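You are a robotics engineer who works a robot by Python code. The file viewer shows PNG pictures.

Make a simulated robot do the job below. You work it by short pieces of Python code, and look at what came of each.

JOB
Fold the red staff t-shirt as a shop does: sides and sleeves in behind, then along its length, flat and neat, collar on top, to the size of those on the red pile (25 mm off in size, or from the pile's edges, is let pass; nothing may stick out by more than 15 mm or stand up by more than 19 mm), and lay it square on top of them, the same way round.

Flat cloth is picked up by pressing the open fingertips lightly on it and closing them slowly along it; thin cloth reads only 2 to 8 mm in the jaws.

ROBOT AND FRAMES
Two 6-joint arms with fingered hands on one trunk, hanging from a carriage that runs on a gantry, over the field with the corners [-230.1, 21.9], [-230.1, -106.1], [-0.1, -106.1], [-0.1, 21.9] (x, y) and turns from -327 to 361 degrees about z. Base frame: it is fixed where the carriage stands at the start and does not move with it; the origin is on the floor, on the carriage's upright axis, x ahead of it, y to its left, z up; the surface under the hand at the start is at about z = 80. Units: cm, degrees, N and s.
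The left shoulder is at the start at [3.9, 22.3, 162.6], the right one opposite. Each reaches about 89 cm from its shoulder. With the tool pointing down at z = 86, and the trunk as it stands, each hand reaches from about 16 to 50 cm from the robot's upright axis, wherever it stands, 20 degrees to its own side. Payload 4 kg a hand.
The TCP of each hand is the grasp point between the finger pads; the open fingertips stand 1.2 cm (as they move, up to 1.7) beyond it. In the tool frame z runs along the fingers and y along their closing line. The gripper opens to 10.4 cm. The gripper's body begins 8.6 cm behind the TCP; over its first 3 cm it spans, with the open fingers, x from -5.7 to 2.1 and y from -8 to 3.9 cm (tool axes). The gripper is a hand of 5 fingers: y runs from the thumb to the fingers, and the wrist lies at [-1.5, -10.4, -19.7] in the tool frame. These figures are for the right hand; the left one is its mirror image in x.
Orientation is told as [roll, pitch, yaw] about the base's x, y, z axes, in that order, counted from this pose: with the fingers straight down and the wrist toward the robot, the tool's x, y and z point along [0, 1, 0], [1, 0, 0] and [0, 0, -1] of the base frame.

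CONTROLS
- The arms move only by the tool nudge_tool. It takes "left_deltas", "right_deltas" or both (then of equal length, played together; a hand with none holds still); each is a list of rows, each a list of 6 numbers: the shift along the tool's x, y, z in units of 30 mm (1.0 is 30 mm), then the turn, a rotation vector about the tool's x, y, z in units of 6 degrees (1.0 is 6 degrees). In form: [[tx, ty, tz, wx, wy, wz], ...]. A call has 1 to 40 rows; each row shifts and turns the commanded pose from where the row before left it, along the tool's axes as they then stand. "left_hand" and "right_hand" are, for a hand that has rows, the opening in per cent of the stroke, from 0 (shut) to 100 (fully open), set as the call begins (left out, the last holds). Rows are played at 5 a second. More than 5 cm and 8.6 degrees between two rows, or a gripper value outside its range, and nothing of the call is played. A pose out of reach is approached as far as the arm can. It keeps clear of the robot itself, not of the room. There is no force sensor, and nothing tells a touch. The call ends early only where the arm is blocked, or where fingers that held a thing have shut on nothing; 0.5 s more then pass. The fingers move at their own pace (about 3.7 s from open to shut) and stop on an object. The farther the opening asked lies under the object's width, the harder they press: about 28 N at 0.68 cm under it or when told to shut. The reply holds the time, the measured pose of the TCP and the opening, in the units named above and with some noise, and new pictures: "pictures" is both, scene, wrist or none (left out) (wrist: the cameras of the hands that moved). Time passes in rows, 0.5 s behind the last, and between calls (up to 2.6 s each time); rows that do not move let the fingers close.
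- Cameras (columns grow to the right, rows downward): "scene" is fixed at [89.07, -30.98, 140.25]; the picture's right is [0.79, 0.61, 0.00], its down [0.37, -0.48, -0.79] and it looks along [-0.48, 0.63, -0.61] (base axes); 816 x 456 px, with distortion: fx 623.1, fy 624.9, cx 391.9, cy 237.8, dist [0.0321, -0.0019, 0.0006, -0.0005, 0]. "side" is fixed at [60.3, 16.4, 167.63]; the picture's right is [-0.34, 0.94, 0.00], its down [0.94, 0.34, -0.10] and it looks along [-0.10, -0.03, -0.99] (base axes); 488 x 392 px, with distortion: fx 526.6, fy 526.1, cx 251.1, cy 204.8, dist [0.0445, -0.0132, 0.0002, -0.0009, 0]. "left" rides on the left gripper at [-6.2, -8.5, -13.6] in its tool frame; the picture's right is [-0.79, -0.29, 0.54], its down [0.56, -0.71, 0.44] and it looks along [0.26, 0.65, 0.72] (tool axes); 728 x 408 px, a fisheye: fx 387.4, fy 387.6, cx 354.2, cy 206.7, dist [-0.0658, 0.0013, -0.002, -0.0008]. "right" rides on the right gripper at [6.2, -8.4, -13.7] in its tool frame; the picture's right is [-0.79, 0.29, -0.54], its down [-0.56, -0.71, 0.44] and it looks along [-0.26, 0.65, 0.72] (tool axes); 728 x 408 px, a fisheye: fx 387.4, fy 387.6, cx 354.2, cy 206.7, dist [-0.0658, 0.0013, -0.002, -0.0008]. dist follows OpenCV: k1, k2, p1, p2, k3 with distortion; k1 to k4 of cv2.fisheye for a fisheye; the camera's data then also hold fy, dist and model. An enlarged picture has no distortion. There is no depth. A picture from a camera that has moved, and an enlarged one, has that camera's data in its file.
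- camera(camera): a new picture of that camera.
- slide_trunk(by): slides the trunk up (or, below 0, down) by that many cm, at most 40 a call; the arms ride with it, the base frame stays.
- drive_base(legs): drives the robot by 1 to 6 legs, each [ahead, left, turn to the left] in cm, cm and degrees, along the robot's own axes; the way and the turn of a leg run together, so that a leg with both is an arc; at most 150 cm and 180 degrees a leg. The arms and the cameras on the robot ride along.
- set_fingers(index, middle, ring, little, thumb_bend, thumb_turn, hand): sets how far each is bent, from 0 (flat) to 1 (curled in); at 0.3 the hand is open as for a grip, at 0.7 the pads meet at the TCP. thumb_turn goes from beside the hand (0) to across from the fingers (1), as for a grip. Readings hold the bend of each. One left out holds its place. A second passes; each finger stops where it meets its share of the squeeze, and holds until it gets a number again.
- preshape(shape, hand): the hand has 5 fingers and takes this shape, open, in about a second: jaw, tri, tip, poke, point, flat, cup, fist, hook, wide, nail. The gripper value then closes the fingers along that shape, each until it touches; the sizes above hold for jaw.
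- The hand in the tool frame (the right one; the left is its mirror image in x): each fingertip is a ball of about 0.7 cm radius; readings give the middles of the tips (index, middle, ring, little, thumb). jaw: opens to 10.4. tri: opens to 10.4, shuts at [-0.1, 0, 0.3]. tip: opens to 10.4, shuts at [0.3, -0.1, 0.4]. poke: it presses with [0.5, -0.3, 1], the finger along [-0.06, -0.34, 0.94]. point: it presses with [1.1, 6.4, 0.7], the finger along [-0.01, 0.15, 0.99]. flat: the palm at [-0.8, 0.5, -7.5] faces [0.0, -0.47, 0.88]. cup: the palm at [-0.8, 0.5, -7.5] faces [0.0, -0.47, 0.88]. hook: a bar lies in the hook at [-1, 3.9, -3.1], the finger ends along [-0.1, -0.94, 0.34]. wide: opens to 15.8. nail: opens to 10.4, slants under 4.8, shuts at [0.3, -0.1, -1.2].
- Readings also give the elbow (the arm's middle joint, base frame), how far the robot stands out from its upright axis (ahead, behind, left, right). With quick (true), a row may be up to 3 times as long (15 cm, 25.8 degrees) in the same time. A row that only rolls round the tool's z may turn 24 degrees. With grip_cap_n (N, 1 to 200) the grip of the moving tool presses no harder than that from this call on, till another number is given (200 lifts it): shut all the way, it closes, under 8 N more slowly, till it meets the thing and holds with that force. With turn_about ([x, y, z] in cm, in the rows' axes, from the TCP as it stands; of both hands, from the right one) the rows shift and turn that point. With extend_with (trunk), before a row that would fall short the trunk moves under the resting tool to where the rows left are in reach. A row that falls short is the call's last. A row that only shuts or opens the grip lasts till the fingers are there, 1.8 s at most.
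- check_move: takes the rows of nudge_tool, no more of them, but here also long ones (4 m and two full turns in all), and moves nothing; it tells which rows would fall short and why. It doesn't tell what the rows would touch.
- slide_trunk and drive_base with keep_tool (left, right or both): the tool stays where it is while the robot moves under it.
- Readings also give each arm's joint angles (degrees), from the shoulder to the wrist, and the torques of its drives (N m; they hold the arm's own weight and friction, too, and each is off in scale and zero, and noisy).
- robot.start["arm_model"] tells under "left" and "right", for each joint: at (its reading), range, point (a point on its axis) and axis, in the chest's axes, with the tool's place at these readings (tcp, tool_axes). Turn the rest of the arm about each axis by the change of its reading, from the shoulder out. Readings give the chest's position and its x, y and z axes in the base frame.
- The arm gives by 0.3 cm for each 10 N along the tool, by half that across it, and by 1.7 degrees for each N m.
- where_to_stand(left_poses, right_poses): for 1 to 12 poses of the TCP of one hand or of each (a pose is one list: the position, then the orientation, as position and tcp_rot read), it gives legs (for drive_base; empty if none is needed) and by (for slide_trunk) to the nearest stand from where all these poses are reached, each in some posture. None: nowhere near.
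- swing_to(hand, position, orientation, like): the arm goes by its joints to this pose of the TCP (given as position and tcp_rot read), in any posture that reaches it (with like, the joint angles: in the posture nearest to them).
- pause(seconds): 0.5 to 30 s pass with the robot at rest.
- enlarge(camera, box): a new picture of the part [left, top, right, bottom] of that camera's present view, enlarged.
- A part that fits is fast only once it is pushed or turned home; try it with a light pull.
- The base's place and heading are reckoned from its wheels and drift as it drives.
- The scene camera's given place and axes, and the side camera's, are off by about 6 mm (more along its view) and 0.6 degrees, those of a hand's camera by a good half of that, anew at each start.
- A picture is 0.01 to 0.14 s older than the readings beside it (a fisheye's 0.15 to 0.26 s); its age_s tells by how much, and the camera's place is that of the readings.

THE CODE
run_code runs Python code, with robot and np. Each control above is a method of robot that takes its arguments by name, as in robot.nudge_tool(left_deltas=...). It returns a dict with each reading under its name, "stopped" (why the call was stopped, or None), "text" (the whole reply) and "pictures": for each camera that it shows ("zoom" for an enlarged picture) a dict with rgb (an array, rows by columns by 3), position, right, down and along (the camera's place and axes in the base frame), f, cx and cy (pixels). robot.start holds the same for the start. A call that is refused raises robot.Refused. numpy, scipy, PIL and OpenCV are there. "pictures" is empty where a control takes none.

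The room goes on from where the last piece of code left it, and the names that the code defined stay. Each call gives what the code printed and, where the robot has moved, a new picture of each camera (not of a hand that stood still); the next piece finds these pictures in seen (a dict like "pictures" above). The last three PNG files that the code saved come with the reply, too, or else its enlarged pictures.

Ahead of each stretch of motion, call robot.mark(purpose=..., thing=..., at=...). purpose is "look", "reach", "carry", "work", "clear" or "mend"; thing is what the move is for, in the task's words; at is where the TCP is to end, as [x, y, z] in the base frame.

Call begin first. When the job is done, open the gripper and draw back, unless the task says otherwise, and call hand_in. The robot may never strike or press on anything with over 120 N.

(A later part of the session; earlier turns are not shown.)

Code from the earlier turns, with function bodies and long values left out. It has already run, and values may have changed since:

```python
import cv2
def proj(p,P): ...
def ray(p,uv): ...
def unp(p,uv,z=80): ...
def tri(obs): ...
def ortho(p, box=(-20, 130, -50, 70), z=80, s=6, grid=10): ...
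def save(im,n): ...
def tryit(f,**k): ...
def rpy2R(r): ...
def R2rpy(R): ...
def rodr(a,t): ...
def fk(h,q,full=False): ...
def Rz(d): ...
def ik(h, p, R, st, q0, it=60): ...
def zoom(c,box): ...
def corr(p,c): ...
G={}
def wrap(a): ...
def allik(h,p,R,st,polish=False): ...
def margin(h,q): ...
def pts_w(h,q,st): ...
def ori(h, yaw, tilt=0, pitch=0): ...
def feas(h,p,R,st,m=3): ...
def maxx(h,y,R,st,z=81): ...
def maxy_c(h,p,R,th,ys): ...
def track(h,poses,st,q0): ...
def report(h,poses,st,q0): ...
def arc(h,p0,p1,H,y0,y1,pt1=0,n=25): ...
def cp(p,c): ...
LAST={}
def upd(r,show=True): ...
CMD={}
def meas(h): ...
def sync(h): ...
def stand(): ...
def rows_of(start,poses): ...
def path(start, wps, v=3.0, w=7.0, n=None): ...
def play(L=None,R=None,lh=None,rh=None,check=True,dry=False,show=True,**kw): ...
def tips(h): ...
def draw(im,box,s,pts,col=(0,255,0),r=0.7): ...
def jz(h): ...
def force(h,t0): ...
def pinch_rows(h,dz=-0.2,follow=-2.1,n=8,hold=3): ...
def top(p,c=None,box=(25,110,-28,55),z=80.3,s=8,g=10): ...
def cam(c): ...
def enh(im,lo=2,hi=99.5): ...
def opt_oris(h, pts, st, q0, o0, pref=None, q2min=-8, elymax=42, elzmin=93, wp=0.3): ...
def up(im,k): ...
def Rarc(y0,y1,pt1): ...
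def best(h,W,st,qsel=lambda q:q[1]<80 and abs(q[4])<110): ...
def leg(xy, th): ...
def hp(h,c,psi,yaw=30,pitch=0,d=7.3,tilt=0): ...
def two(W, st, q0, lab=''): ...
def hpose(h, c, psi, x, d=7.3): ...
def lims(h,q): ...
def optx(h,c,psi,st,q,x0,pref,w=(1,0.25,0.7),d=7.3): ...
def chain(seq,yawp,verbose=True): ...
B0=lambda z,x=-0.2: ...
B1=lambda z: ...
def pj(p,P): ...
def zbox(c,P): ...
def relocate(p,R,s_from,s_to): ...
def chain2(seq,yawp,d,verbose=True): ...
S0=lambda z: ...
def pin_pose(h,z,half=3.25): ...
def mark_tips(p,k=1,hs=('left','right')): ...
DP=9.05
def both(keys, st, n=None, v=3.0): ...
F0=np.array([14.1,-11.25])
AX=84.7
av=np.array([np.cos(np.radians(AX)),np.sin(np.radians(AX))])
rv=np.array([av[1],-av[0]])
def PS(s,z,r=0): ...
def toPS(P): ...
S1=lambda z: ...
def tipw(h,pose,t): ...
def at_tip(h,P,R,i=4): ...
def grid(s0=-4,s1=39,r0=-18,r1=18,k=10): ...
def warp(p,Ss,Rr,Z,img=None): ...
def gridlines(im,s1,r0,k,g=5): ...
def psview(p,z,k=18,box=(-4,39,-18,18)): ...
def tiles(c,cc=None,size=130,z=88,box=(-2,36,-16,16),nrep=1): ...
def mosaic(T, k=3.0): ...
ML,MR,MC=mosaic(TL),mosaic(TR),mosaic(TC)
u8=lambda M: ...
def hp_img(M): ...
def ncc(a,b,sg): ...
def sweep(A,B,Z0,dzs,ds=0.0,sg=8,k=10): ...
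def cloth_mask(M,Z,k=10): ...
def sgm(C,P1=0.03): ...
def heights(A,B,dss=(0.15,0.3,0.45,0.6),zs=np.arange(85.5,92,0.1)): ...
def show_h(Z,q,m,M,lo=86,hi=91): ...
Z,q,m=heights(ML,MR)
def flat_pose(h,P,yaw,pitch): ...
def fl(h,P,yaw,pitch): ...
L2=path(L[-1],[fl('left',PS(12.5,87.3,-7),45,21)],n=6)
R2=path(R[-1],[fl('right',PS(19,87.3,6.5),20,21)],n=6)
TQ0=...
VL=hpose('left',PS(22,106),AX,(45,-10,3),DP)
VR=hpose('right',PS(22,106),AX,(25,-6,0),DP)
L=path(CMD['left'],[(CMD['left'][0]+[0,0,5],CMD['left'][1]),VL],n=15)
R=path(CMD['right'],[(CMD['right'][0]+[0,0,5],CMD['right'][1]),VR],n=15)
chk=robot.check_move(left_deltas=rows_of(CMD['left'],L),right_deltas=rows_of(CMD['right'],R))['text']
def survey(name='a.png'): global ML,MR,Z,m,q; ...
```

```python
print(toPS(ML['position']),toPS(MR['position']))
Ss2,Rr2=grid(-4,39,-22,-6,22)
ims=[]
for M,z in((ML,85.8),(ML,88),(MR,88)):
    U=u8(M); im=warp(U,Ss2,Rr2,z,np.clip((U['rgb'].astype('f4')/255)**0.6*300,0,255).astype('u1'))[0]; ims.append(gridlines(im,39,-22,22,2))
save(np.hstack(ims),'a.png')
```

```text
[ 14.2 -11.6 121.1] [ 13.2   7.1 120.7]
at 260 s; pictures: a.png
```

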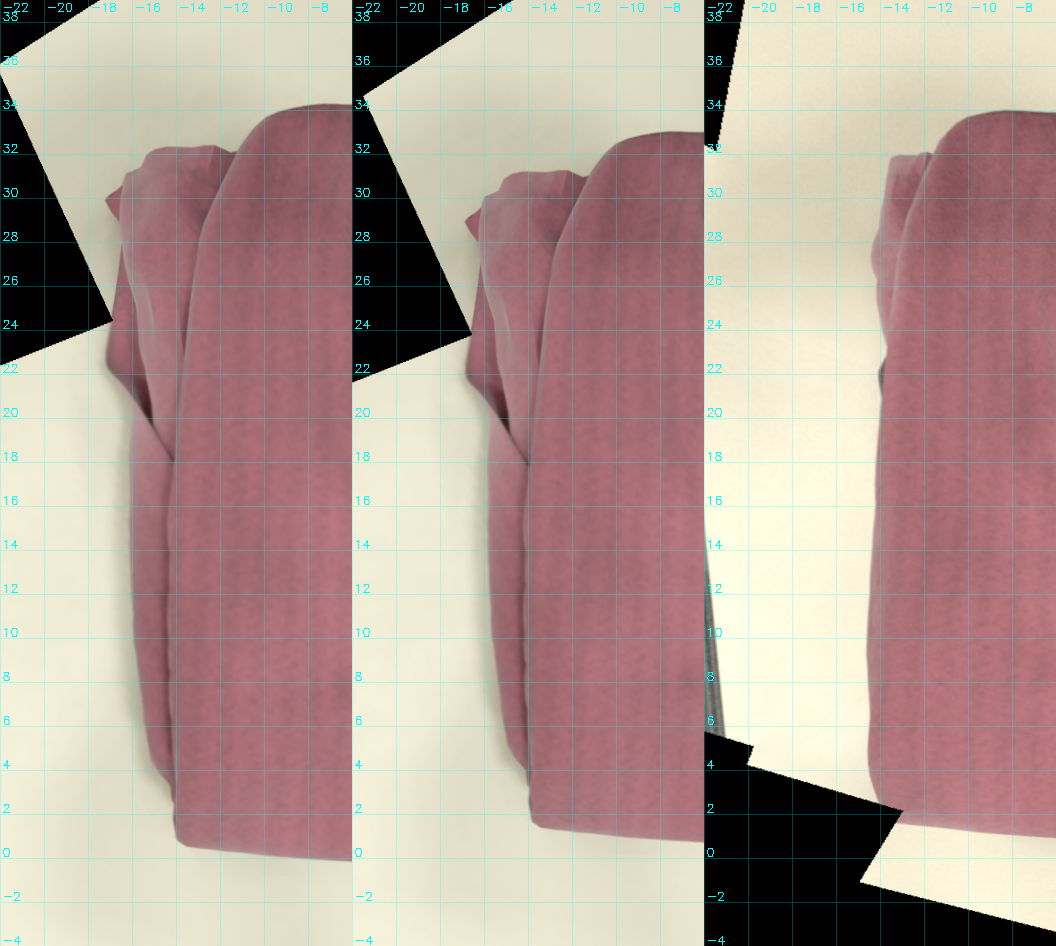

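```python
pc=cp(cam('scene'),'scene')
for z in (65,70,75,80):
    print(z,{n:unp(pc,uv,z).ravel()[:2].round(0).tolist() for n,uv in (('cup1',(30,108)),('cup2',(64,112)),('stack',(124,86)),('jug',(60,68)),('cab corner',(28,146)),('cab corner2',(199,80)))})
pr=cam('right'); zr=zoom('right',[0,0,260,160]); save(np.clip((zr['rgb']/255.)**0.7*280,0,255).astype('u1'),'a.png')
st=stand()
for yaw in (45,60,75,90):
  for pt in (18,25):
    for P in (PS(26,87,-20),PS(26,87,-7),PS(11,86.3,-14)):
        s=allik('left',*fl('left',P,yaw,pt),st); s=[q for q in s if q[1]<80 and q[5]>0]
        print(yaw,pt,toPS(P),[(q[[0,1,3,4,5,6]].round(0).astype(int).tolist(),pts_w('left',q,st)[[3,5]].round(0).tolist()) for q in s])
```

```text
65 {'cup1': [-79.0, 32.0], 'cup2': [-70.0, 36.0], 'stack': [-72.0, 55.0], 'jug': [-98.0, 51.0], 'cab corner': [-60.0, 21.0], 'cab corner2': [-59.0, 71.0]}
70 {'cup1': [-68.0, 28.0], 'cup2': [-60.0, 32.0], 'stack': [-61.0, 50.0], 'jug': [-85.0, 46.0], 'cab corner': [-50.0, 18.0], 'cab corner2': [-49.0, 64.0]}
75 {'cup1': [-57.0, 24.0], 'cup2': [-49.0, 27.0], 'stack': [-51.0, 44.0], 'jug': [-73.0, 40.0], 'cab corner': [-40.0, 14.0], 'cab corner2': [-39.0, 57.0]}
80 {'cup1': [-46.0, 19.0], 'cup2': [-38.0, 23.0], 'stack': [-40.0, 38.0], 'jug': [-60.0, 35.0], 'cab corner': [-31.0, 11.0], 'cab corner2': [-29.0, 50.0]}
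45 18 [ 26. -20.  87.] [([-11, 15, 71, -94, 33, 89], [[-30.0, -27.0, 110.0], [-23.0, 1.0, 98.0]])]
45 18 [26. -7. 87.] [([-7, 0, 71, -115, 30, 98], [[-21.0, -27.0, 109.0], [-10.0, -1.0, 98.0]])]
45 18 [ 11.  -14.   86.3] [([-31, 3, 85, -95, 27, 79], [[-27.0, -40.0, 113.0], [-19.0, -15.0, 97.0]])]
45 25 [ 26. -20.  87.] [([-9, 12, 63, -75, 34, 67], [[-28.0, -27.0, 110.0], [-24.0, -0.0, 95.0]])]
45 25 [26. -7. 87.] [([-6, -2, 62, -90, 28, 71], [[-20.0, -27.0, 109.0], [-11.0, -1.0, 95.0]])]
45 25 [ 11.  -14.   86.3] [([-30, 0, 78, -74, 30, 55], [[-25.0, -40.0, 112.0], [-20.0, -16.0, 94.0]])]
60 18 [ 26. -20.  87.] [([-2, 19, 60, -90, 49, 78], [[-31.0, -22.0, 111.0], [-27.0, 6.0, 98.0]])]
60 18 [26. -7. 87.] [([1, 5, 62, -108, 44, 86], [[-23.0, -22.0, 109.0], [-14.0, 5.0, 98.0]])]
60 18 [ 11.  -14.   86.3] [([-25, 11, 81, -95, 41, 77], [[-30.0, -35.0, 112.0], [-22.0, -9.0, 97.0]])]
60 25 [ 26. -20.  87.] [([0, 17, 51, -78, 52, 63], [[-29.0, -21.0, 111.0], [-28.0, 6.0, 95.0]])]
60 25 [26. -7. 87.] [([2, 4, 54, -92, 44, 69], [[-22.0, -22.0, 109.0], [-15.0, 5.0, 95.0]])]
60 25 [ 11.  -14.   86.3] [([-23, 9, 73, -81, 44, 61], [[-29.0, -35.0, 111.0], [-23.0, -10.0, 94.0]])]
75 18 [ 26. -20.  87.] [([10, 20, 44, -93, 65, 66], [[-30.0, -15.0, 112.0], [-29.0, 13.0, 98.0]])]
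75 18 [26. -7. 87.] [([11, 8, 49, -105, 58, 74], [[-23.0, -16.0, 111.0], [-16.0, 11.0, 98.0]])]
75 18 [ 11.  -14.   86.3] [([-16, 15, 74, -96, 56, 73], [[-31.0, -30.0, 111.0], [-24.0, -3.0, 97.0]])]
75 25 [ 26. -20.  87.] [([14, 19, 31, -84, 68, 53], [[-28.0, -13.0, 113.0], [-30.0, 13.0, 95.0]])]
75 25 [26. -7. 87.] [([14, 8, 38, -94, 59, 61], [[-22.0, -14.0, 111.0], [-17.0, 11.0, 95.0]])]
75 25 [ 11.  -14.   86.3] [([-14, 14, 65, -86, 59, 61], [[-30.0, -29.0, 110.0], [-25.0, -3.0, 94.0]])]
90 18 [ 26. -20.  87.] []
90 18 [26. -7. 87.] [([27, 9, 24, -108, 69, 58], [[-21.0, -7.0, 115.0], [-16.0, 18.0, 98.0]])]
90 18 [ 11.  -14.   86.3] [([-5, 17, 64, -101, 71, 66], [[-30.0, -24.0, 110.0], [-24.0, 4.0, 97.0]])]
90 25 [ 26. -20.  87.] []
90 25 [26. -7. 87.] []
90 25 [ 11.  -14.   86.3] [([-2, 15, 54, -93, 73, 56], [[-29.0, -22.0, 110.0], [-25.0, 4.0, 94.0]])]
at 260 s; pictures: a.png
```

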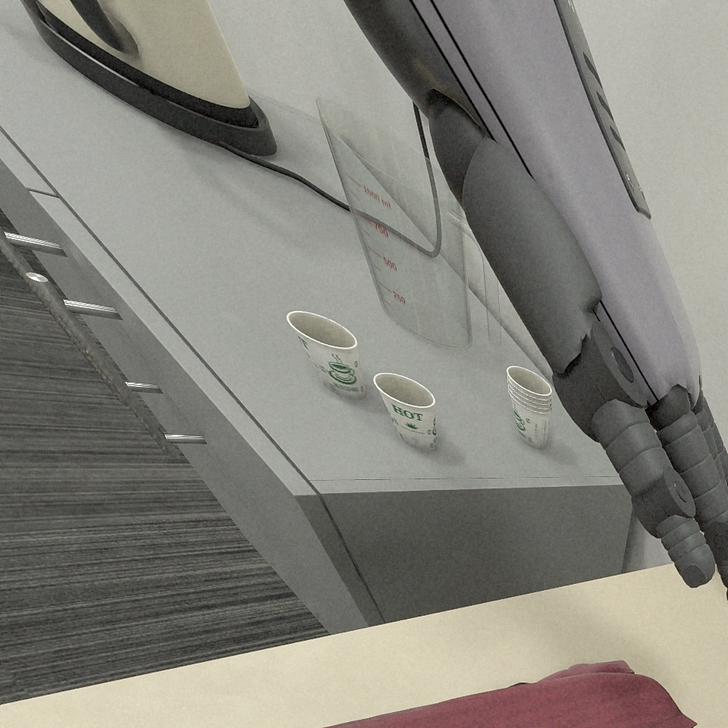

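```python
L=path(CMD['left'],[fl('left',PS(26,96,-19),58,14),fl('left',PS(24.5,88.5,-21.5),65,21)],n=14)
chk=robot.check_move(left_deltas=rows_of(CMD['left'],L))['text']; print(chk[:300])
qs,_=track('left',L,stand(),LAST['left_joint angles']); print(pts_w('left',qs[-1],stand())[3:].round(0).tolist())
if chk.startswith('every row'):
    robot.mark(purpose='reach',thing="protruding left flap of the red t-shirt",at=[float(v) for v in L[-1][0]])
    r=play(L=L); print([toPS(t).tolist() for t in tips('left')])
    pl=cam('left'); print(toPS(pl['position']))
    zl=zoom('left',[230,20,520,260]); save(np.clip((zl['rgb']/255.)**0.7*300,0,255).astype('u1'),'a.png')
```

```text
every row is in reach
left fingertips at the last pose, as now bent (base frame): [[-5.2, 12.4, 89.0], [-5.1, 15.1, 88.5], [-6.7, 17.2, 89.1], [-10.0, 18.5, 89.3], [-8.5, 8.4, 89.8]]
[[-32.0, -21.0, 111.0], [-33.0, -14.0, 104.0], [-30.0, 7.0, 98.0], [-25.0, 8.0, 95.0], [-13.0, 11.0, 83.0]]
left 14 {'err': 0.0, 'marg': 7.9, 'jump': 11.4, 'elz': 110.6, 'ely': -15.1, 'q0': [15.0, -0.0, 0.0, 103.0, -156.0, 94.0, 156.0], 'q1': [-2.0, 21.0, 0.0, 58.0, -84.0, 56.0, 72.0]}
t 263.6 stopped None base [-1.03, -36.7, 73.0] chest [-0.71, -36.83, 143.59]
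  left [-13.22, 11.05, 83.29] [-0.2, -21.0, 19.9] w 0.0 q [-2.2, 21.3, 0.0, 58.0, -84.0, 55.4, 71.6] tq [7.03, 6.89, 0.26, 6.04, 0.97, 0.27, 0.0]
  right [25.17, 9.89, 105.99] [2.6, 5.1, 109.9] w 0.0 q [21.1, 2.9, 0.0, 97.2, -156.8, 92.6, 149.9] tq [12.83, 2.46, 1.72, 6.81, 1.16, -0.39, 0.25]
[[21.8, -21.3, 89.0], [24.5, -21.4, 88.4], [26.4, -23.3, 89.1], [27.5, -26.6, 89.4], [17.5, -24.2, 89.7]]
[  8.7 -38.3  92.9]
at 264 s; pictures: scene, left, side, a.png
```

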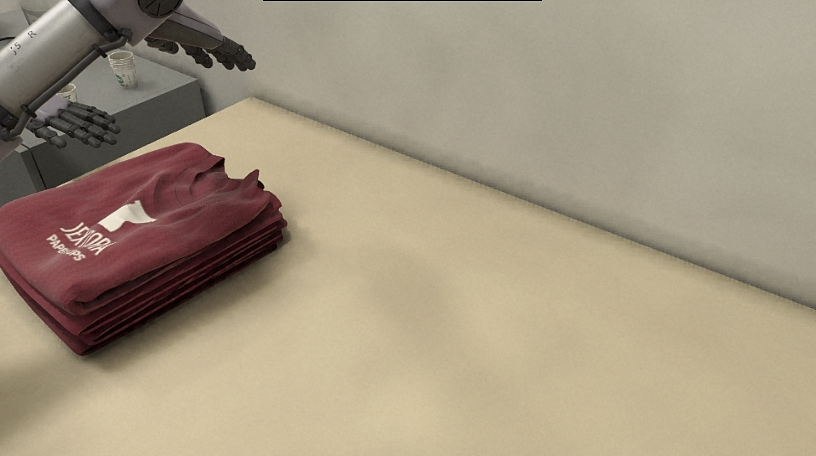

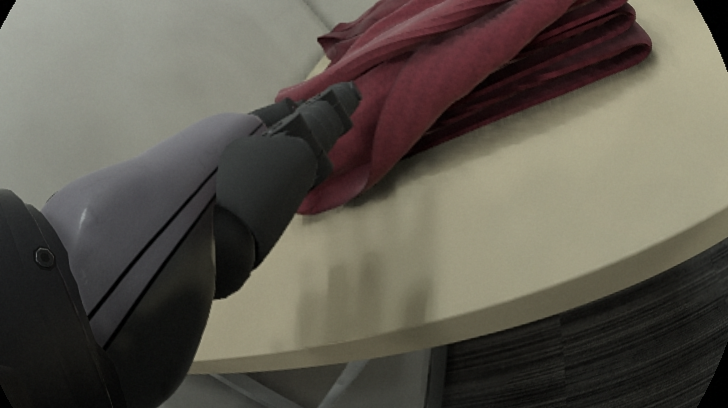

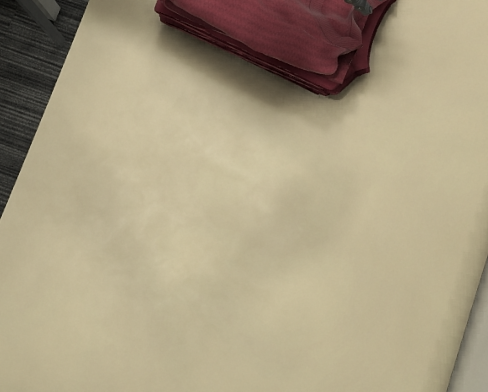

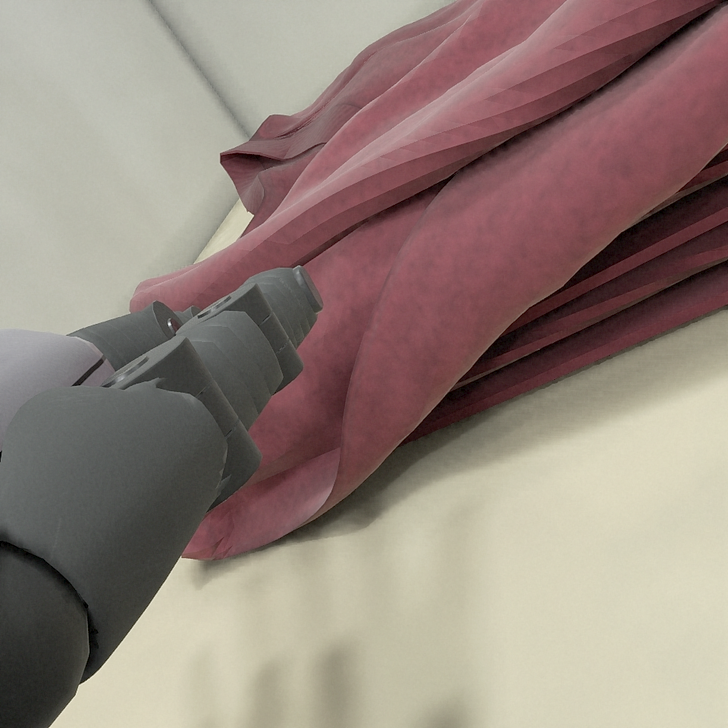

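```python
def sideview(T,r,s0=-3,s1=37,z0=78,z1=93,k=30,flip=True):
    ss=s0+np.arange(int((s1-s0)*k))/k; ss=ss[::-1] if flip else ss; zz=z1-np.arange(int((z1-z0)*k))/k
    S_,Z_=np.meshgrid(ss,zz); P=np.concatenate([F0+S_[...,None]*av+r*rv,Z_[...,None]],-1); out=np.zeros(S_.shape+(3,),'u1')
    for t in T:
        uv,ok=proj(t,P); H,W=t['rgb'].shape[:2]; ok&=(uv[...,0]>1)&(uv[...,0]<W-2)&(uv[...,1]>1)&(uv[...,1]<H-2)
        im=cv2.remap(np.clip((t['rgb']/255.)**0.7*310,0,255).astype('u1'),uv[...,0].astype('f4'),uv[...,1].astype('f4'),cv2.INTER_LINEAR); out[ok]=im[ok]
    ov=out.copy()
    for s in range(0,int(s1),5):
        c=int(((s1-s) if flip else (s-s0))*k); cv2.line(ov,(c,0),(c,out.shape[0]),(0,255,255),1); cv2.putText(out,str(s),(c+2,12),0,.45,(0,90,255),1); cv2.putText(ov,str(s),(c+2,12),0,.45,(0,90,255),1)
    for z in range(int(z0)+2,int(z1),2):
        c=int((z1-z)*k); cv2.line(ov,(0,c),(out.shape[1],c),(0,255,255),1); cv2.putText(out,str(z),(2,c-2),0,.45,(0,90,255),1); cv2.putText(ov,str(z),(2,c-2),0,.45,(0,90,255),1)
    return cv2.addWeighted(out,.75,ov,.25,0)
z2=zoom('left',[450,0,700,140])
save(sideview([pl,z2,zl],-15.5),'a.png')
```

```text
at 264 s; pictures: a.png
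```

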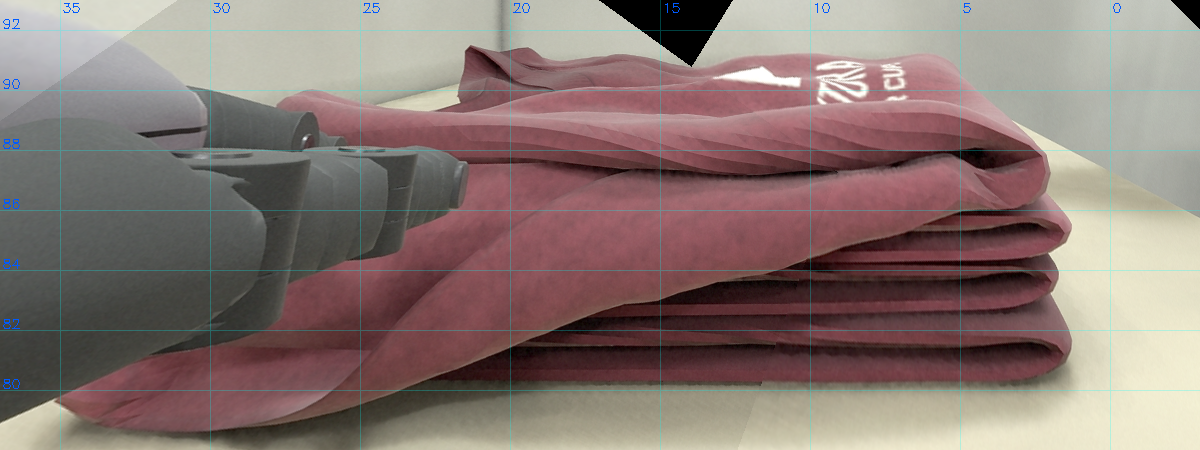

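```python
HL=(PS(29,93,-22),ori('left',AX-32,0,0))
L=path(CMD['left'],[(CMD['left'][0]+[1,1,4],CMD['left'][1]),HL],n=12)
chk=robot.check_move(left_deltas=rows_of(CMD['left'],L))['text']; print(chk[:100])
if chk.startswith('every row'):
    robot.mark(purpose='mend',thing="hanging left hem corner of the red t-shirt",at=[float(v) for v in HL[0]])
    r=play(L=L); r=upd(robot.preshape(shape='jaw',hand='left'),False); print(LAST['left_fingertips'])
    pl=cam('left'); print(toPS(pl['position']))
    zl=zoom('left',[340,60,620,340]); save(enh(zl['rgb']),'a.png')
```

```text
every row is in reach
left fingertips at the last pose, as now bent (base frame): [[1.9, 26.4, 95.3]
left 12 {'err': 0.02, 'marg': 12.2, 'jump': 11.2, 'elz': 111.1, 'ely': -16.0, 'q0': [-2.0, 22.0, 0.0, 60.0, -85.0, 55.0, 73.0], 'q1': [9.0, 14.0, 0.0, 86.0, -152.0, 61.0, 156.0]}
t 266.5 stopped None base [-1.03, -36.7, 73.0] chest [-0.71, -36.83, 143.59]
  left [-5.09, 19.58, 92.92] [-0.3, 0.0, 52.9] w 0.0 q [9.3, 14.0, 0.0, 85.9, -151.6, 61.0, 155.9] tq [11.56, 3.78, 0.27, 7.59, 1.25, -0.8, -0.09]
  right [25.17, 9.89, 105.99] [2.6, 5.1, 109.9] w 0.0 q [21.1, 2.9, 0.0, 97.2, -156.8, 92.6, 149.9] tq [12.8, 2.67, 1.79, 6.76, 1.2, -0.39, 0.25]
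[[-1.15, 5.97, 0.19], [0.94, 6.0, 0.41], [3.08, 6.25, -0.06], [5.58, 5.83, -2.12], [-1.01, -5.3, 0.37]]
[ 18.5 -21.3 106.5]
at 267 s; pictures: scene, left, side, a.png
```

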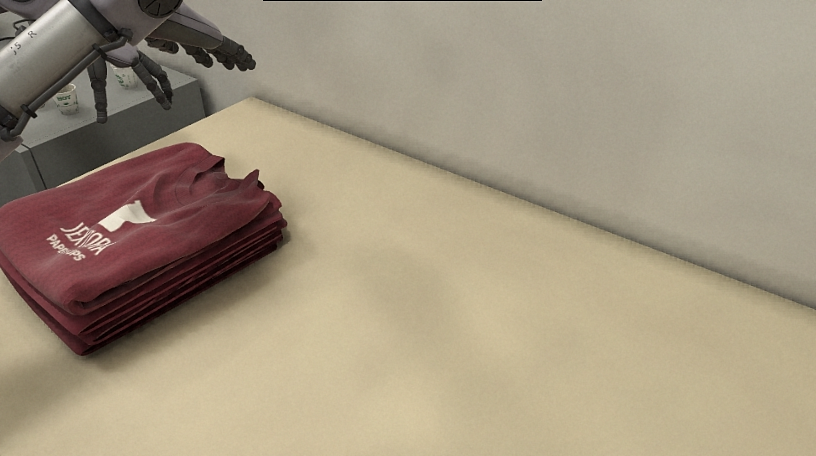

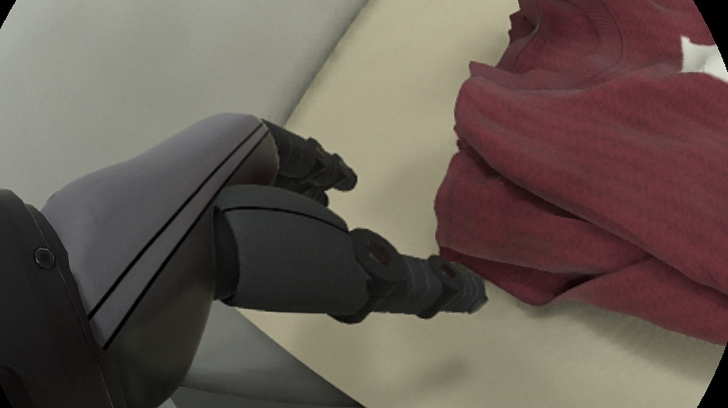

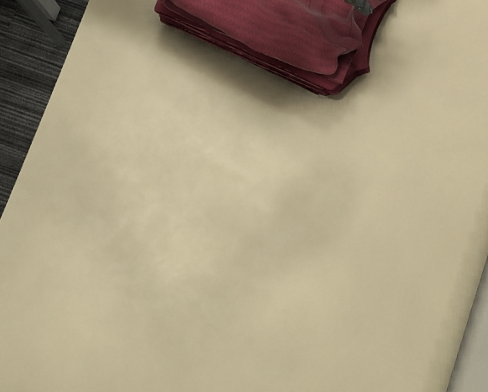

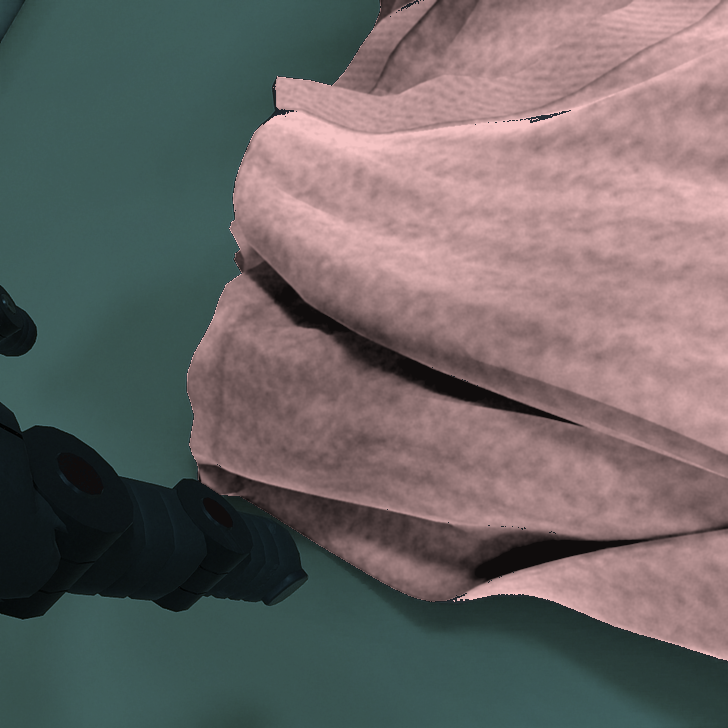

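```python
z1=zoom('left',[425,190,545,310]); z2=zoom('left',[520,220,660,350])
save(np.hstack([enh(z1['rgb'],1,99.8),enh(z2['rgb'],1,99.8)]),'a.png')
Ss2,Rr2=grid(8,36,-22,-8,30)
U=u8(ML); im=warp(U,Ss2,Rr2,82,enh(U['rgb']))[0]; save(gridlines(im,36,-22,30,2),'b.png')
```

```text
at 267 s; pictures: a.png, b.png
```

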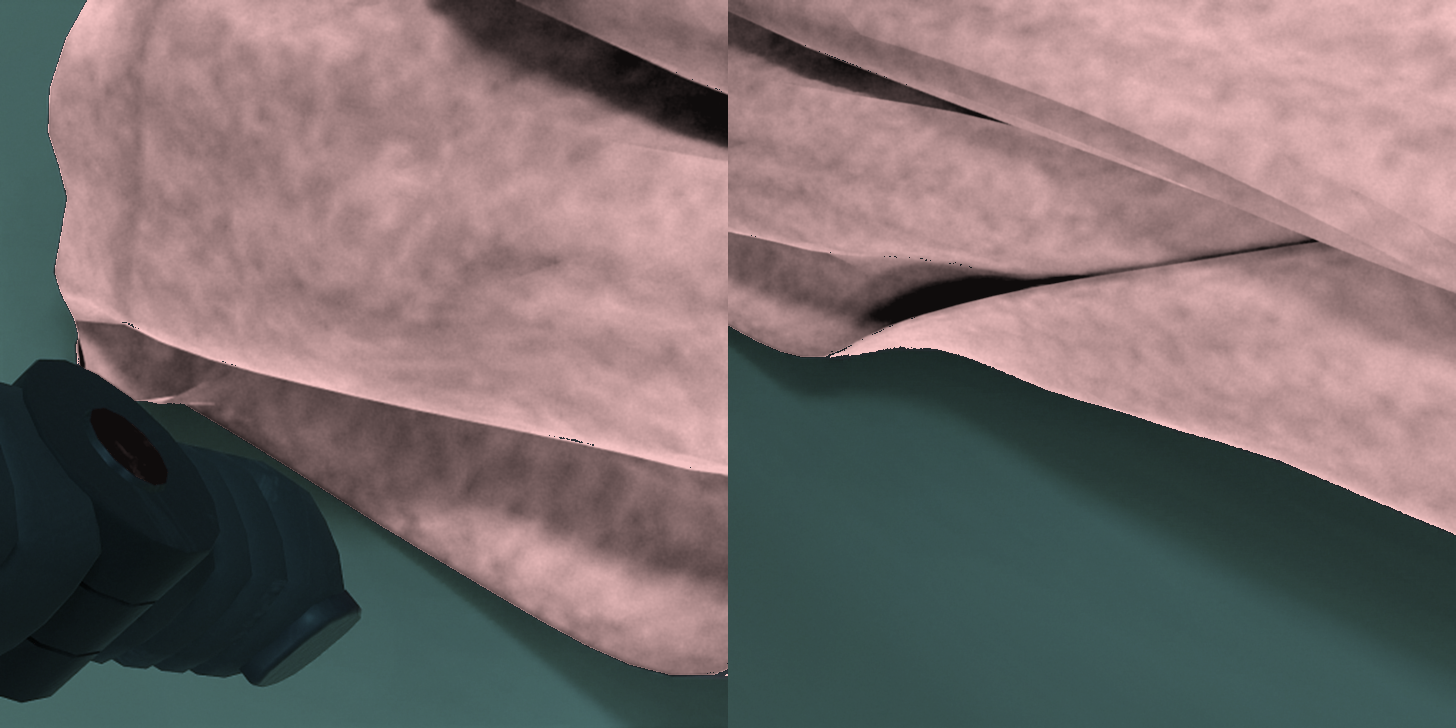

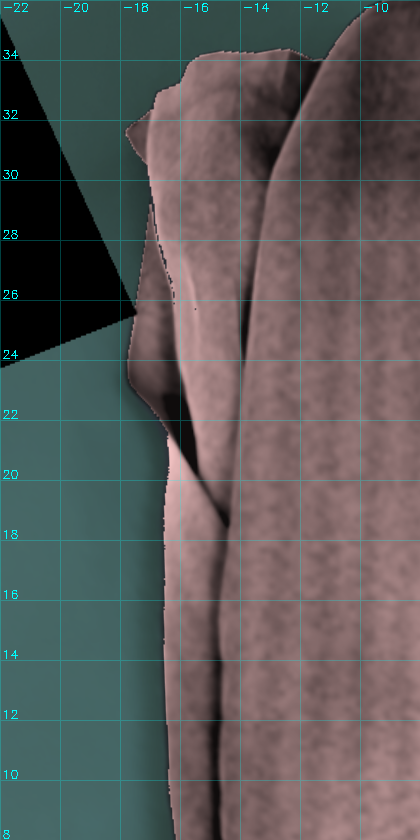

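```python
X,e=tri([(pl,(471,63)),(cam('right'),(273,155))]); print('tip L',toPS(X),np.round(e,2))
def sols(h,P,Rn,st): return [q for q in allik(h,P,Rn,st) if q[1]<80 and q[5]>0]
fmt=lambda s:[q[[0,1,3,4,5,6]].round(0).astype(int).tolist() for q in s]
for hd in (85,92,99):
    st=(-1,-35,hd,143.6)
    for yaw in (35,50):
        print(hd,yaw,[fmt(sols('right',PS(31.3,88.4,-9.5),ori('right',AX+yaw,0,pt),st)) for pt in (-15,-30,-40)])
for hd in (66,72,78):
    st=(-1,-35,hd,143.6)
    print('hold',hd,[fmt(sols('right',PS(15,103,5),ori('right',AX+yaw,0,-10),st)) for yaw in (20,35,50)])
    print('flap',hd,[fmt(sols('left',PS(33,87.5,-3),ori('left',AX-yaw,0,0),st)) for yaw in (50,70,90)])
    print('corner',hd,[fmt(sols('left',PS(31,81.2,-18),ori('left',AX-yaw,0,0),st)) for yaw in (15,30,50)])
```

```text
tip L [34.5 -4.1 87.4] [0.31 0.31]
85 35 [[], [], []]
85 50 [[], [], []]
92 35 [[], [], []]
92 50 [[], [], []]
99 35 [[], [], []]
99 50 [[[22, 6, 65, -160, 70, 139]], [], []]
hold 66 [[], [], []]
flap 66 [[[22, -1, 59, -157, 50, 139]], [[28, 1, 47, -144, 56, 113]], [[37, 2, 31, -138, 62, 89]]]
corner 66 [[], [[8, 12, 65, -153, 39, 155]], [[12, 13, 56, -133, 44, 122]]]
hold 72 [[], [[8, -4, 111, -164, 100, 138]], [[11, -2, 106, -158, 103, 125]]]
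flap 72 [[[26, -6, 51, -159, 48, 134]], [[33, -4, 38, -147, 53, 108]], []]
corner 72 [[], [[13, 6, 60, -155, 39, 148]], [[17, 8, 50, -137, 45, 117]]]
hold 78 [[], [[6, 6, 114, -157, 98, 146]], [[9, 7, 110, -151, 101, 133]]]
flap 78 [[[31, -11, 41, -161, 45, 130]], [[41, -9, 22, -147, 48, 102]], []]
corner 78 [[], [[17, 1, 54, -156, 38, 142]], [[22, 2, 43, -140, 44, 112]]]
at 267 s; pictures: none, as the robot has not moved
```

```python
def hori(h,psi,yaw,pitch=0,roll=0): return hpose(h,(0,0,0),psi,(yaw,pitch,roll))[1]
for cx,cy,hd in ((-12,-32,78),(-17,-31,74),(-17,-31,78),(-22,-30,72)):
    st=(cx,cy,hd,143.6)
    for yaw in (35,48):
        print((cx,cy,hd),yaw,[fmt(sols('right',PS(31.3,88.4,-9.5),hori('right',hd,yaw+AX-hd,pt,ro),st)) for pt,ro in ((-15,0),(-30,0),(-30,-10),(-40,0))])
```

```text
(-12, -32, 78) 35 [[[30, 0, 48, -155, 67, 134]], [], [], []]
(-12, -32, 78) 48 [[[36, 0, 38, -148, 68, 118]], [], [], []]
(-17, -31, 74) 35 [[[34, 1, 42, -151, 66, 128]], [], [], []]
(-17, -31, 74) 48 [[[40, 2, 28, -145, 67, 111]], [], [], []]
(-17, -31, 78) 35 [[[30, 5, 49, -150, 68, 131]], [], [], []]
(-17, -31, 78) 48 [[[35, 5, 38, -143, 70, 115]], [], [], []]
(-22, -30, 72) 35 [[[37, 4, 36, -147, 66, 122]], [], [], []]
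(-22, -30, 72) 48 [[[46, 4, 16, -141, 65, 103]], [], [], []]
at 267 s; pictures: none, as the robot has not moved
```

```python
for cx,cy,hd in ((-12,-24,78),(-15,-23,74),(-10,-24,82)):
    st=(cx,cy,hd,143.6)
    for yaw in (35,45):
        print((cx,cy,hd),yaw,[fmt(sols('right',PS(31.3,88.4,-9.5),hori('right',hd,yaw+AX-hd,pt,ro),st)) for pt,ro in ((-15,0),(-30,0),(-30,8),(-40,8))])
for cx,cy,hd in ((-1,-31,70),(-5,-30,64),(-1,-28,68)):
    st=(cx,cy,hd,143.6); print(cx,cy,hd)
    print(' hold',[fmt(sols('right',PS(15,103,6),hori('right',hd,yaw+AX-hd,-10),st)) for yaw in (20,35,50)])
    print(' flap',[fmt(sols('left',PS(33,87.5,-3),ori('left',AX-yaw,0,0),st)) for yaw in (50,70,90)])
    print(' corner',[fmt(sols('left',PS(32,81.2,-17),ori('left',AX-yaw,0,0),st)) for yaw in (30,40,50)])
```

```text
(-12, -24, 78) 35 [[[15, 2, 73, -154, 75, 137]], [[25, 1, 57, -155, 83, 141]], [[25, 4, 52, -145, 81, 136]], [[35, 3, 35, -146, 84, 136]]]
(-12, -24, 78) 45 [[[17, 2, 67, -148, 77, 126]], [[28, 2, 50, -150, 84, 130]], [[29, 4, 44, -140, 83, 125]], [[41, 4, 21, -142, 82, 122]]]
(-15, -23, 74) 35 [[[16, 2, 70, -152, 75, 133]], [[27, 1, 53, -153, 83, 136]], [[28, 4, 48, -143, 81, 131]], [[38, 3, 27, -144, 82, 130]]]
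(-15, -23, 74) 45 [[[19, 2, 64, -147, 78, 122]], [[31, 2, 45, -148, 84, 125]], [[32, 4, 39, -139, 82, 119]], []]
(-10, -24, 82) 35 [[[12, 3, 77, -155, 75, 141]], [[22, 2, 63, -156, 85, 145]], [[22, 5, 58, -145, 82, 141]], [[30, 4, 44, -147, 86, 141]]]
(-10, -24, 82) 45 [[[14, 4, 72, -149, 77, 131]], [[24, 3, 56, -151, 85, 134]], [[25, 5, 51, -140, 83, 129]], [[34, 5, 34, -143, 86, 129]]]
-1 -31 70
 hold [[[2, 0, 117, -159, 97, 154]], [[5, 4, 111, -149, 99, 143]], [[9, 5, 105, -141, 102, 130]]]
 flap [[[17, -6, 65, -162, 52, 138]], [[23, -4, 55, -150, 59, 114]], [[31, -3, 42, -144, 66, 93]]]
 corner [[[7, 6, 69, -158, 41, 153]], [[8, 7, 65, -147, 42, 137]], [[10, 8, 60, -139, 46, 123]]]
-5 -30 64
 hold [[[6, 1, 112, -155, 97, 149]], [[9, 4, 106, -146, 100, 137]], [[13, 4, 99, -140, 104, 124]]]
 flap [[], [[21, -3, 58, -151, 57, 120]], [[28, -2, 46, -143, 65, 98]]]
 corner [[[4, 7, 73, -163, 41, 163]], [[5, 8, 69, -152, 41, 147]], [[7, 9, 65, -142, 44, 131]]]
-1 -28 68
 hold [[[-1, 0, 121, -158, 98, 152]], [[2, 3, 115, -148, 100, 142]], [[5, 5, 109, -141, 104, 130]]]
 flap [[[11, -6, 74, -163, 54, 140]], [[16, -4, 65, -151, 61, 117]], [[23, -2, 55, -145, 69, 97]]]
 corner [[[0, 7, 76, -159, 42, 158]], [[2, 8, 73, -149, 43, 142]], [[4, 9, 69, -140, 46, 127]]]
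at 267 s; pictures: none, as the robot has not moved
```

```python
st=(-11,-27,79,143.6)
RP=ori('right',AX+82,0,1.5); PP=PS(30.3,88.3,-10.1)
print(fmt(sols('right',PP,RP,st)),fmt(sols('right',PP+[0,0,6],RP,st)))
robot.mark(purpose='mend',thing="left shoulder of the red t-shirt, to lift it off the loose flap",at=[float(v) for v in PP+[0,0,5]])
r=upd(robot.preshape(shape='jaw',hand='right'),False)
s0=stand(); lg=leg(st[:2],st[2]); r=upd(robot.drive_base(legs=[lg])); s1=stand()
for h in CMD: sync(h)
R=path(CMD['right'],[(PP+[0,0,5.5],RP)],v=2.5,w=6)
chk=robot.check_move(right_deltas=rows_of(CMD['right'],R))['text']; print(len(R),chk[:300])
if chk.startswith('every row'):
    r=play(R=R,rh=50); print([toPS(t).tolist() for t in tips('right')])
    pr=cam('right'); save(mark_tips(pr,hs=('right',)),'a.png')
```

```text
[[22, 2, 56, -139, 80, 84]] [[22, 3, 68, -139, 89, 91]]
t 269.8 stopped None base [-10.4, -27.32, 78.6] chest [-10.56, -27.14, 143.59]
  left [-20.67, 28.56, 92.9] [-0.2, -0.1, 58.6] w 9.92 q [9.3, 14.0, 0.0, 85.8, -151.5, 60.9, 155.7] tq [11.71, 3.55, 0.31, 7.35, 1.15, -0.66, -0.06]
  right [10.45, 21.97, 105.98] [2.6, 5.1, 115.8] w 9.79 q [21.1, 2.9, 0.0, 97.1, -156.8, 92.7, 149.9] tq [12.21, 2.15, 1.85, 7.09, 1.06, -0.41, 0.2]
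12 every row is in reach
right fingertips at the last pose, as now bent (base frame): [[0.9, 20.1, 93.6], [1.4, 22.2, 93.5], [1.9, 24.2, 93.9], [3.0, 26.3, 95.6], [12.7, 18.5, 93.5]]
right 12 {'err': 0.01, 'marg': 8.1, 'jump': 6.1, 'elz': 112.2, 'ely': -12.4, 'q0': [21.0, 3.0, 0.0, 96.0, -156.0, 92.0, 148.0], 'q1': [22.0, 2.0, 0.0, 67.0, -140.0, 89.0, 90.0]}
t 273.6 stopped None base [-10.44, -27.29, 78.6] chest [-10.57, -27.12, 143.59]
  left [-20.68, 28.57, 92.88] [-0.3, -0.1, 58.6] w 9.92 q [9.3, 14.0, 0.0, 85.8, -151.5, 60.9, 155.7] tq [12.01, 3.62, 0.28, 7.12, 1.13, -0.66, -0.05]
  right [6.83, 19.86, 93.8] [0.1, -1.5, 166.9] w 5.18 q [22.0, 1.8, 0.0, 67.2, -139.9, 88.7, 90.5] tq [12.44, 2.34, 1.87, 7.24, 1.44, 0.15, 0.28]
[[30.0, -13.6, 93.5], [31.7, -13.2, 93.5], [33.7, -13.1, 93.8], [35.8, -12.8, 95.1], [29.8, -6.8, 93.4]]
at 274 s; pictures: scene, right, left, side, a.png
```

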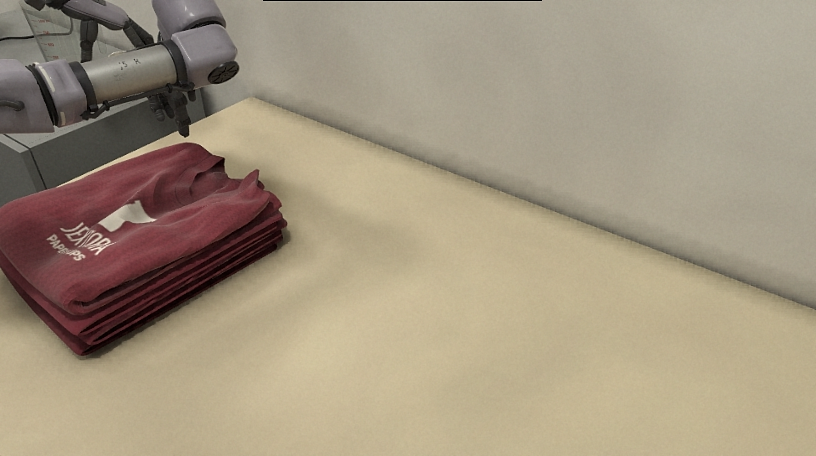

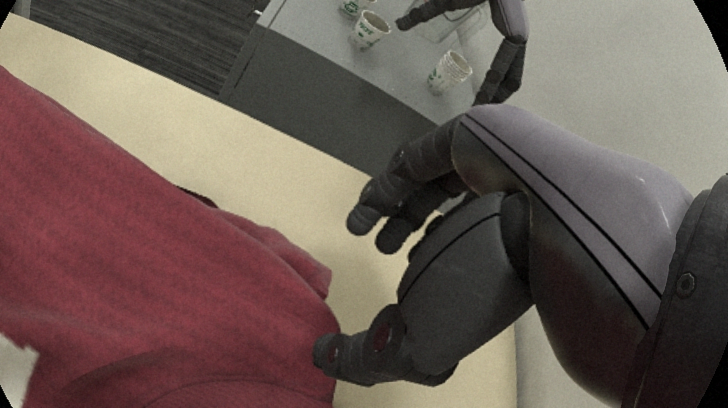

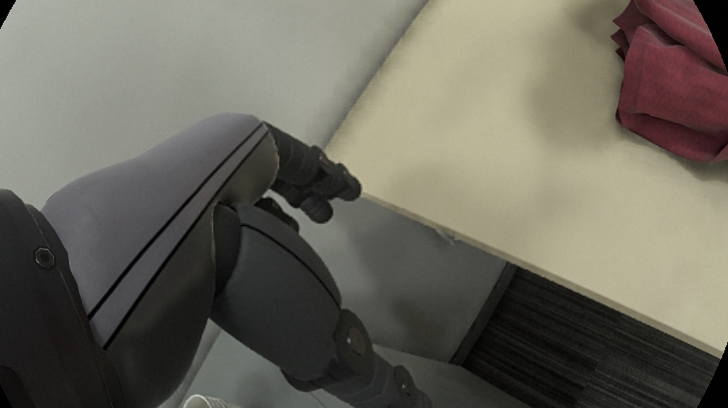

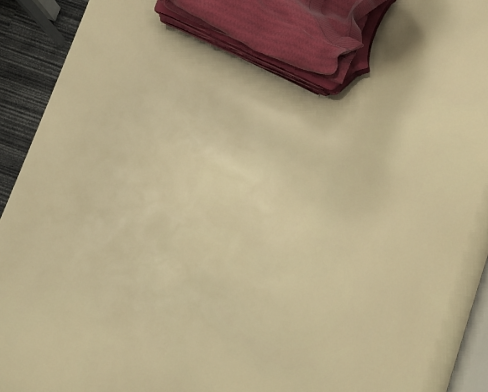

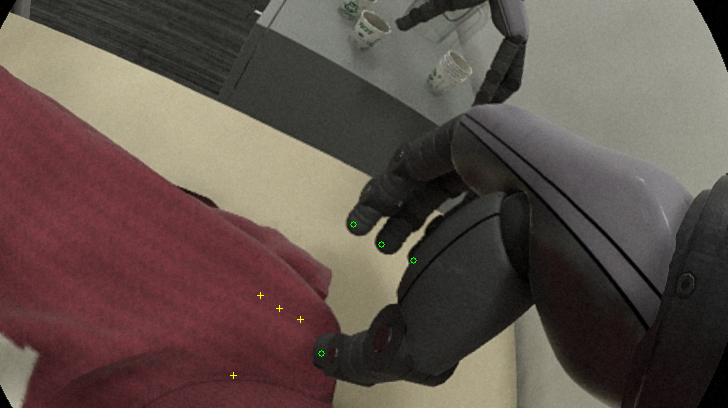

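```python
pr=cam('right'); pl=cam('left'); print(toPS(pr['position']),toPS(pl['position']))
zr=zoom('right',[150,190,400,408]); zl=zoom('left',[590,0,728,170])
bx=(18,38,-20,0)
def pv(p,z,bx,k=28,pts=()):
    Ss_,Rr_=grid(*bx,k); im=gridlines(warp(p,Ss_,Rr_,z,enh(p['rgb']))[0],bx[1],bx[2],k,2)
    for t in pts:
        t=toPS(t); cv2.circle(im,(int((t[1]-bx[2])*k),int((bx[1]-t[0])*k)),int(.7*k),(0,255,0),1)
    return im
save(np.hstack([pv(zr,88,bx,pts=tips('right')),pv(u8(MR),88,bx),pv(u8(ML),88,bx)]),'a.png')
save(np.clip((zl['rgb']/255.)**0.7*300,0,255).astype('u1'),'b.png')
zc=cp(zoom('scene',[130,90,270,200]),'scene'); save(mark_tips(zc,hs=('right',)),'c.png')
```

```text
[ 23.   -2.3 107.3] [ 26.1 -36.6 106.5]
at 274 s; pictures: a.png, b.png, c.png
```

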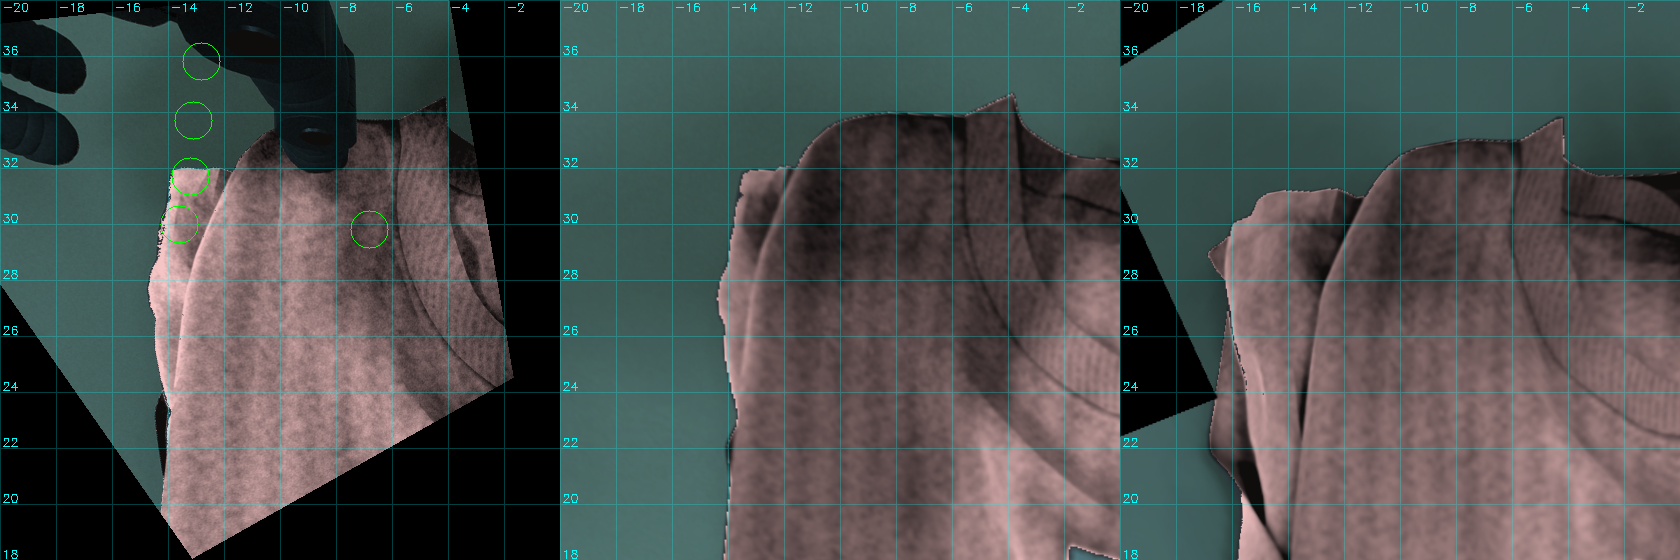

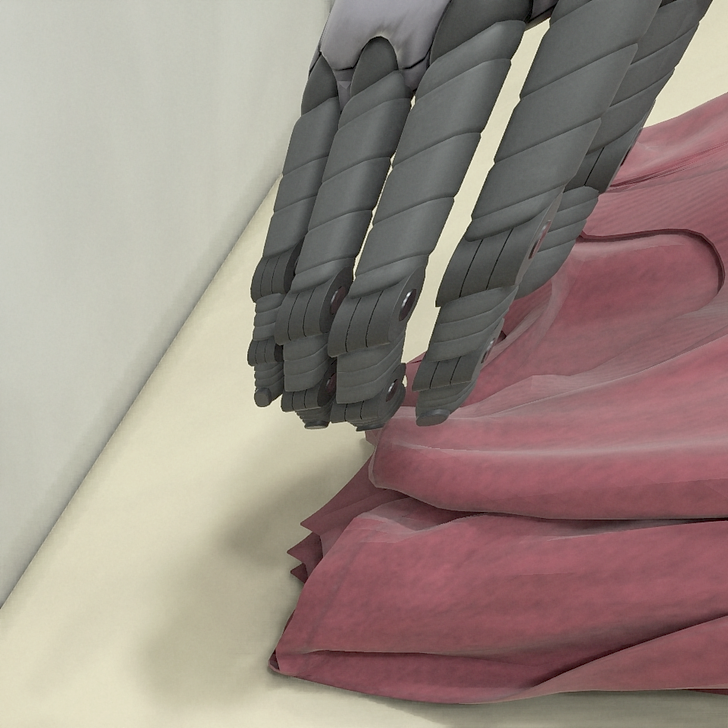

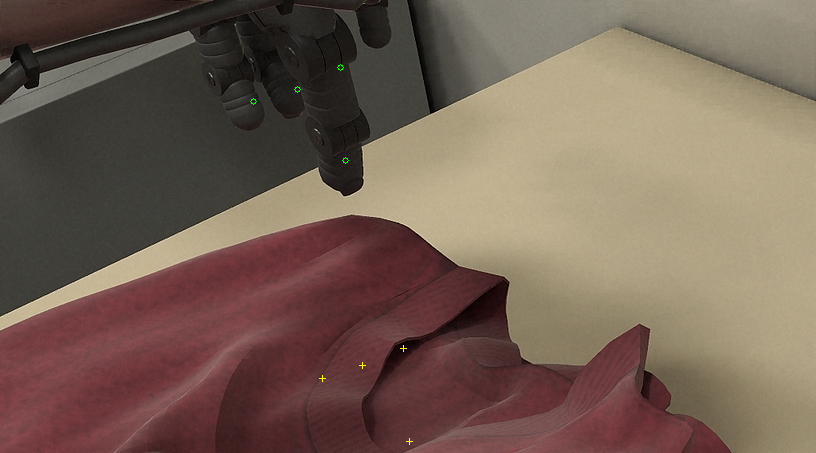

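```python
PP=PS(29.9,88.3,-10.45)
R=path(CMD['right'],[(PP,RP)],n=6); r=play(R=R); print([toPS(t).tolist() for t in tips('right')])
zl=zoom('left',[590,0,728,170]); save(np.clip((zl['rgb']/255.)**0.7*300,0,255).astype('u1'),'b.png')
zr=zoom('right',[230,160,430,400]); save(np.clip((zr['rgb']/255.)**0.7*330,0,255).astype('u1'),'a.png')
```

```text
right 6 {'err': 0.02, 'marg': 23.9, 'jump': 2.7, 'elz': 112.8, 'ely': -12.4, 'q0': [22.0, 2.0, 0.0, 66.0, -140.0, 88.0, 90.0], 'q1': [22.0, 1.0, 0.0, 57.0, -140.0, 81.0, 84.0]}
t 275.3 stopped None base [-10.44, -27.29, 78.6] chest [-10.57, -27.12, 143.59]
  left [-20.68, 28.57, 92.88] [-0.2, -0.1, 58.6] w 9.92 q [9.3, 14.0, 0.0, 85.8, -151.5, 60.9, 155.7] tq [11.93, 3.47, 0.3, 7.16, 1.16, -0.66, -0.06]
  right [6.46, 19.54, 88.3] [0.0, -1.5, 166.8] w 5.18 q [22.0, 1.2, 0.0, 56.9, -139.7, 80.6, 84.0] tq [12.49, 2.16, 1.77, 7.18, 1.41, 0.34, 0.27]
[[29.6, -13.9, 88.0], [31.4, -13.6, 88.0], [33.3, -13.4, 88.3], [35.4, -13.1, 89.6], [29.4, -7.1, 87.9]]
at 275 s; pictures: scene, right, side, b.png, a.png
```

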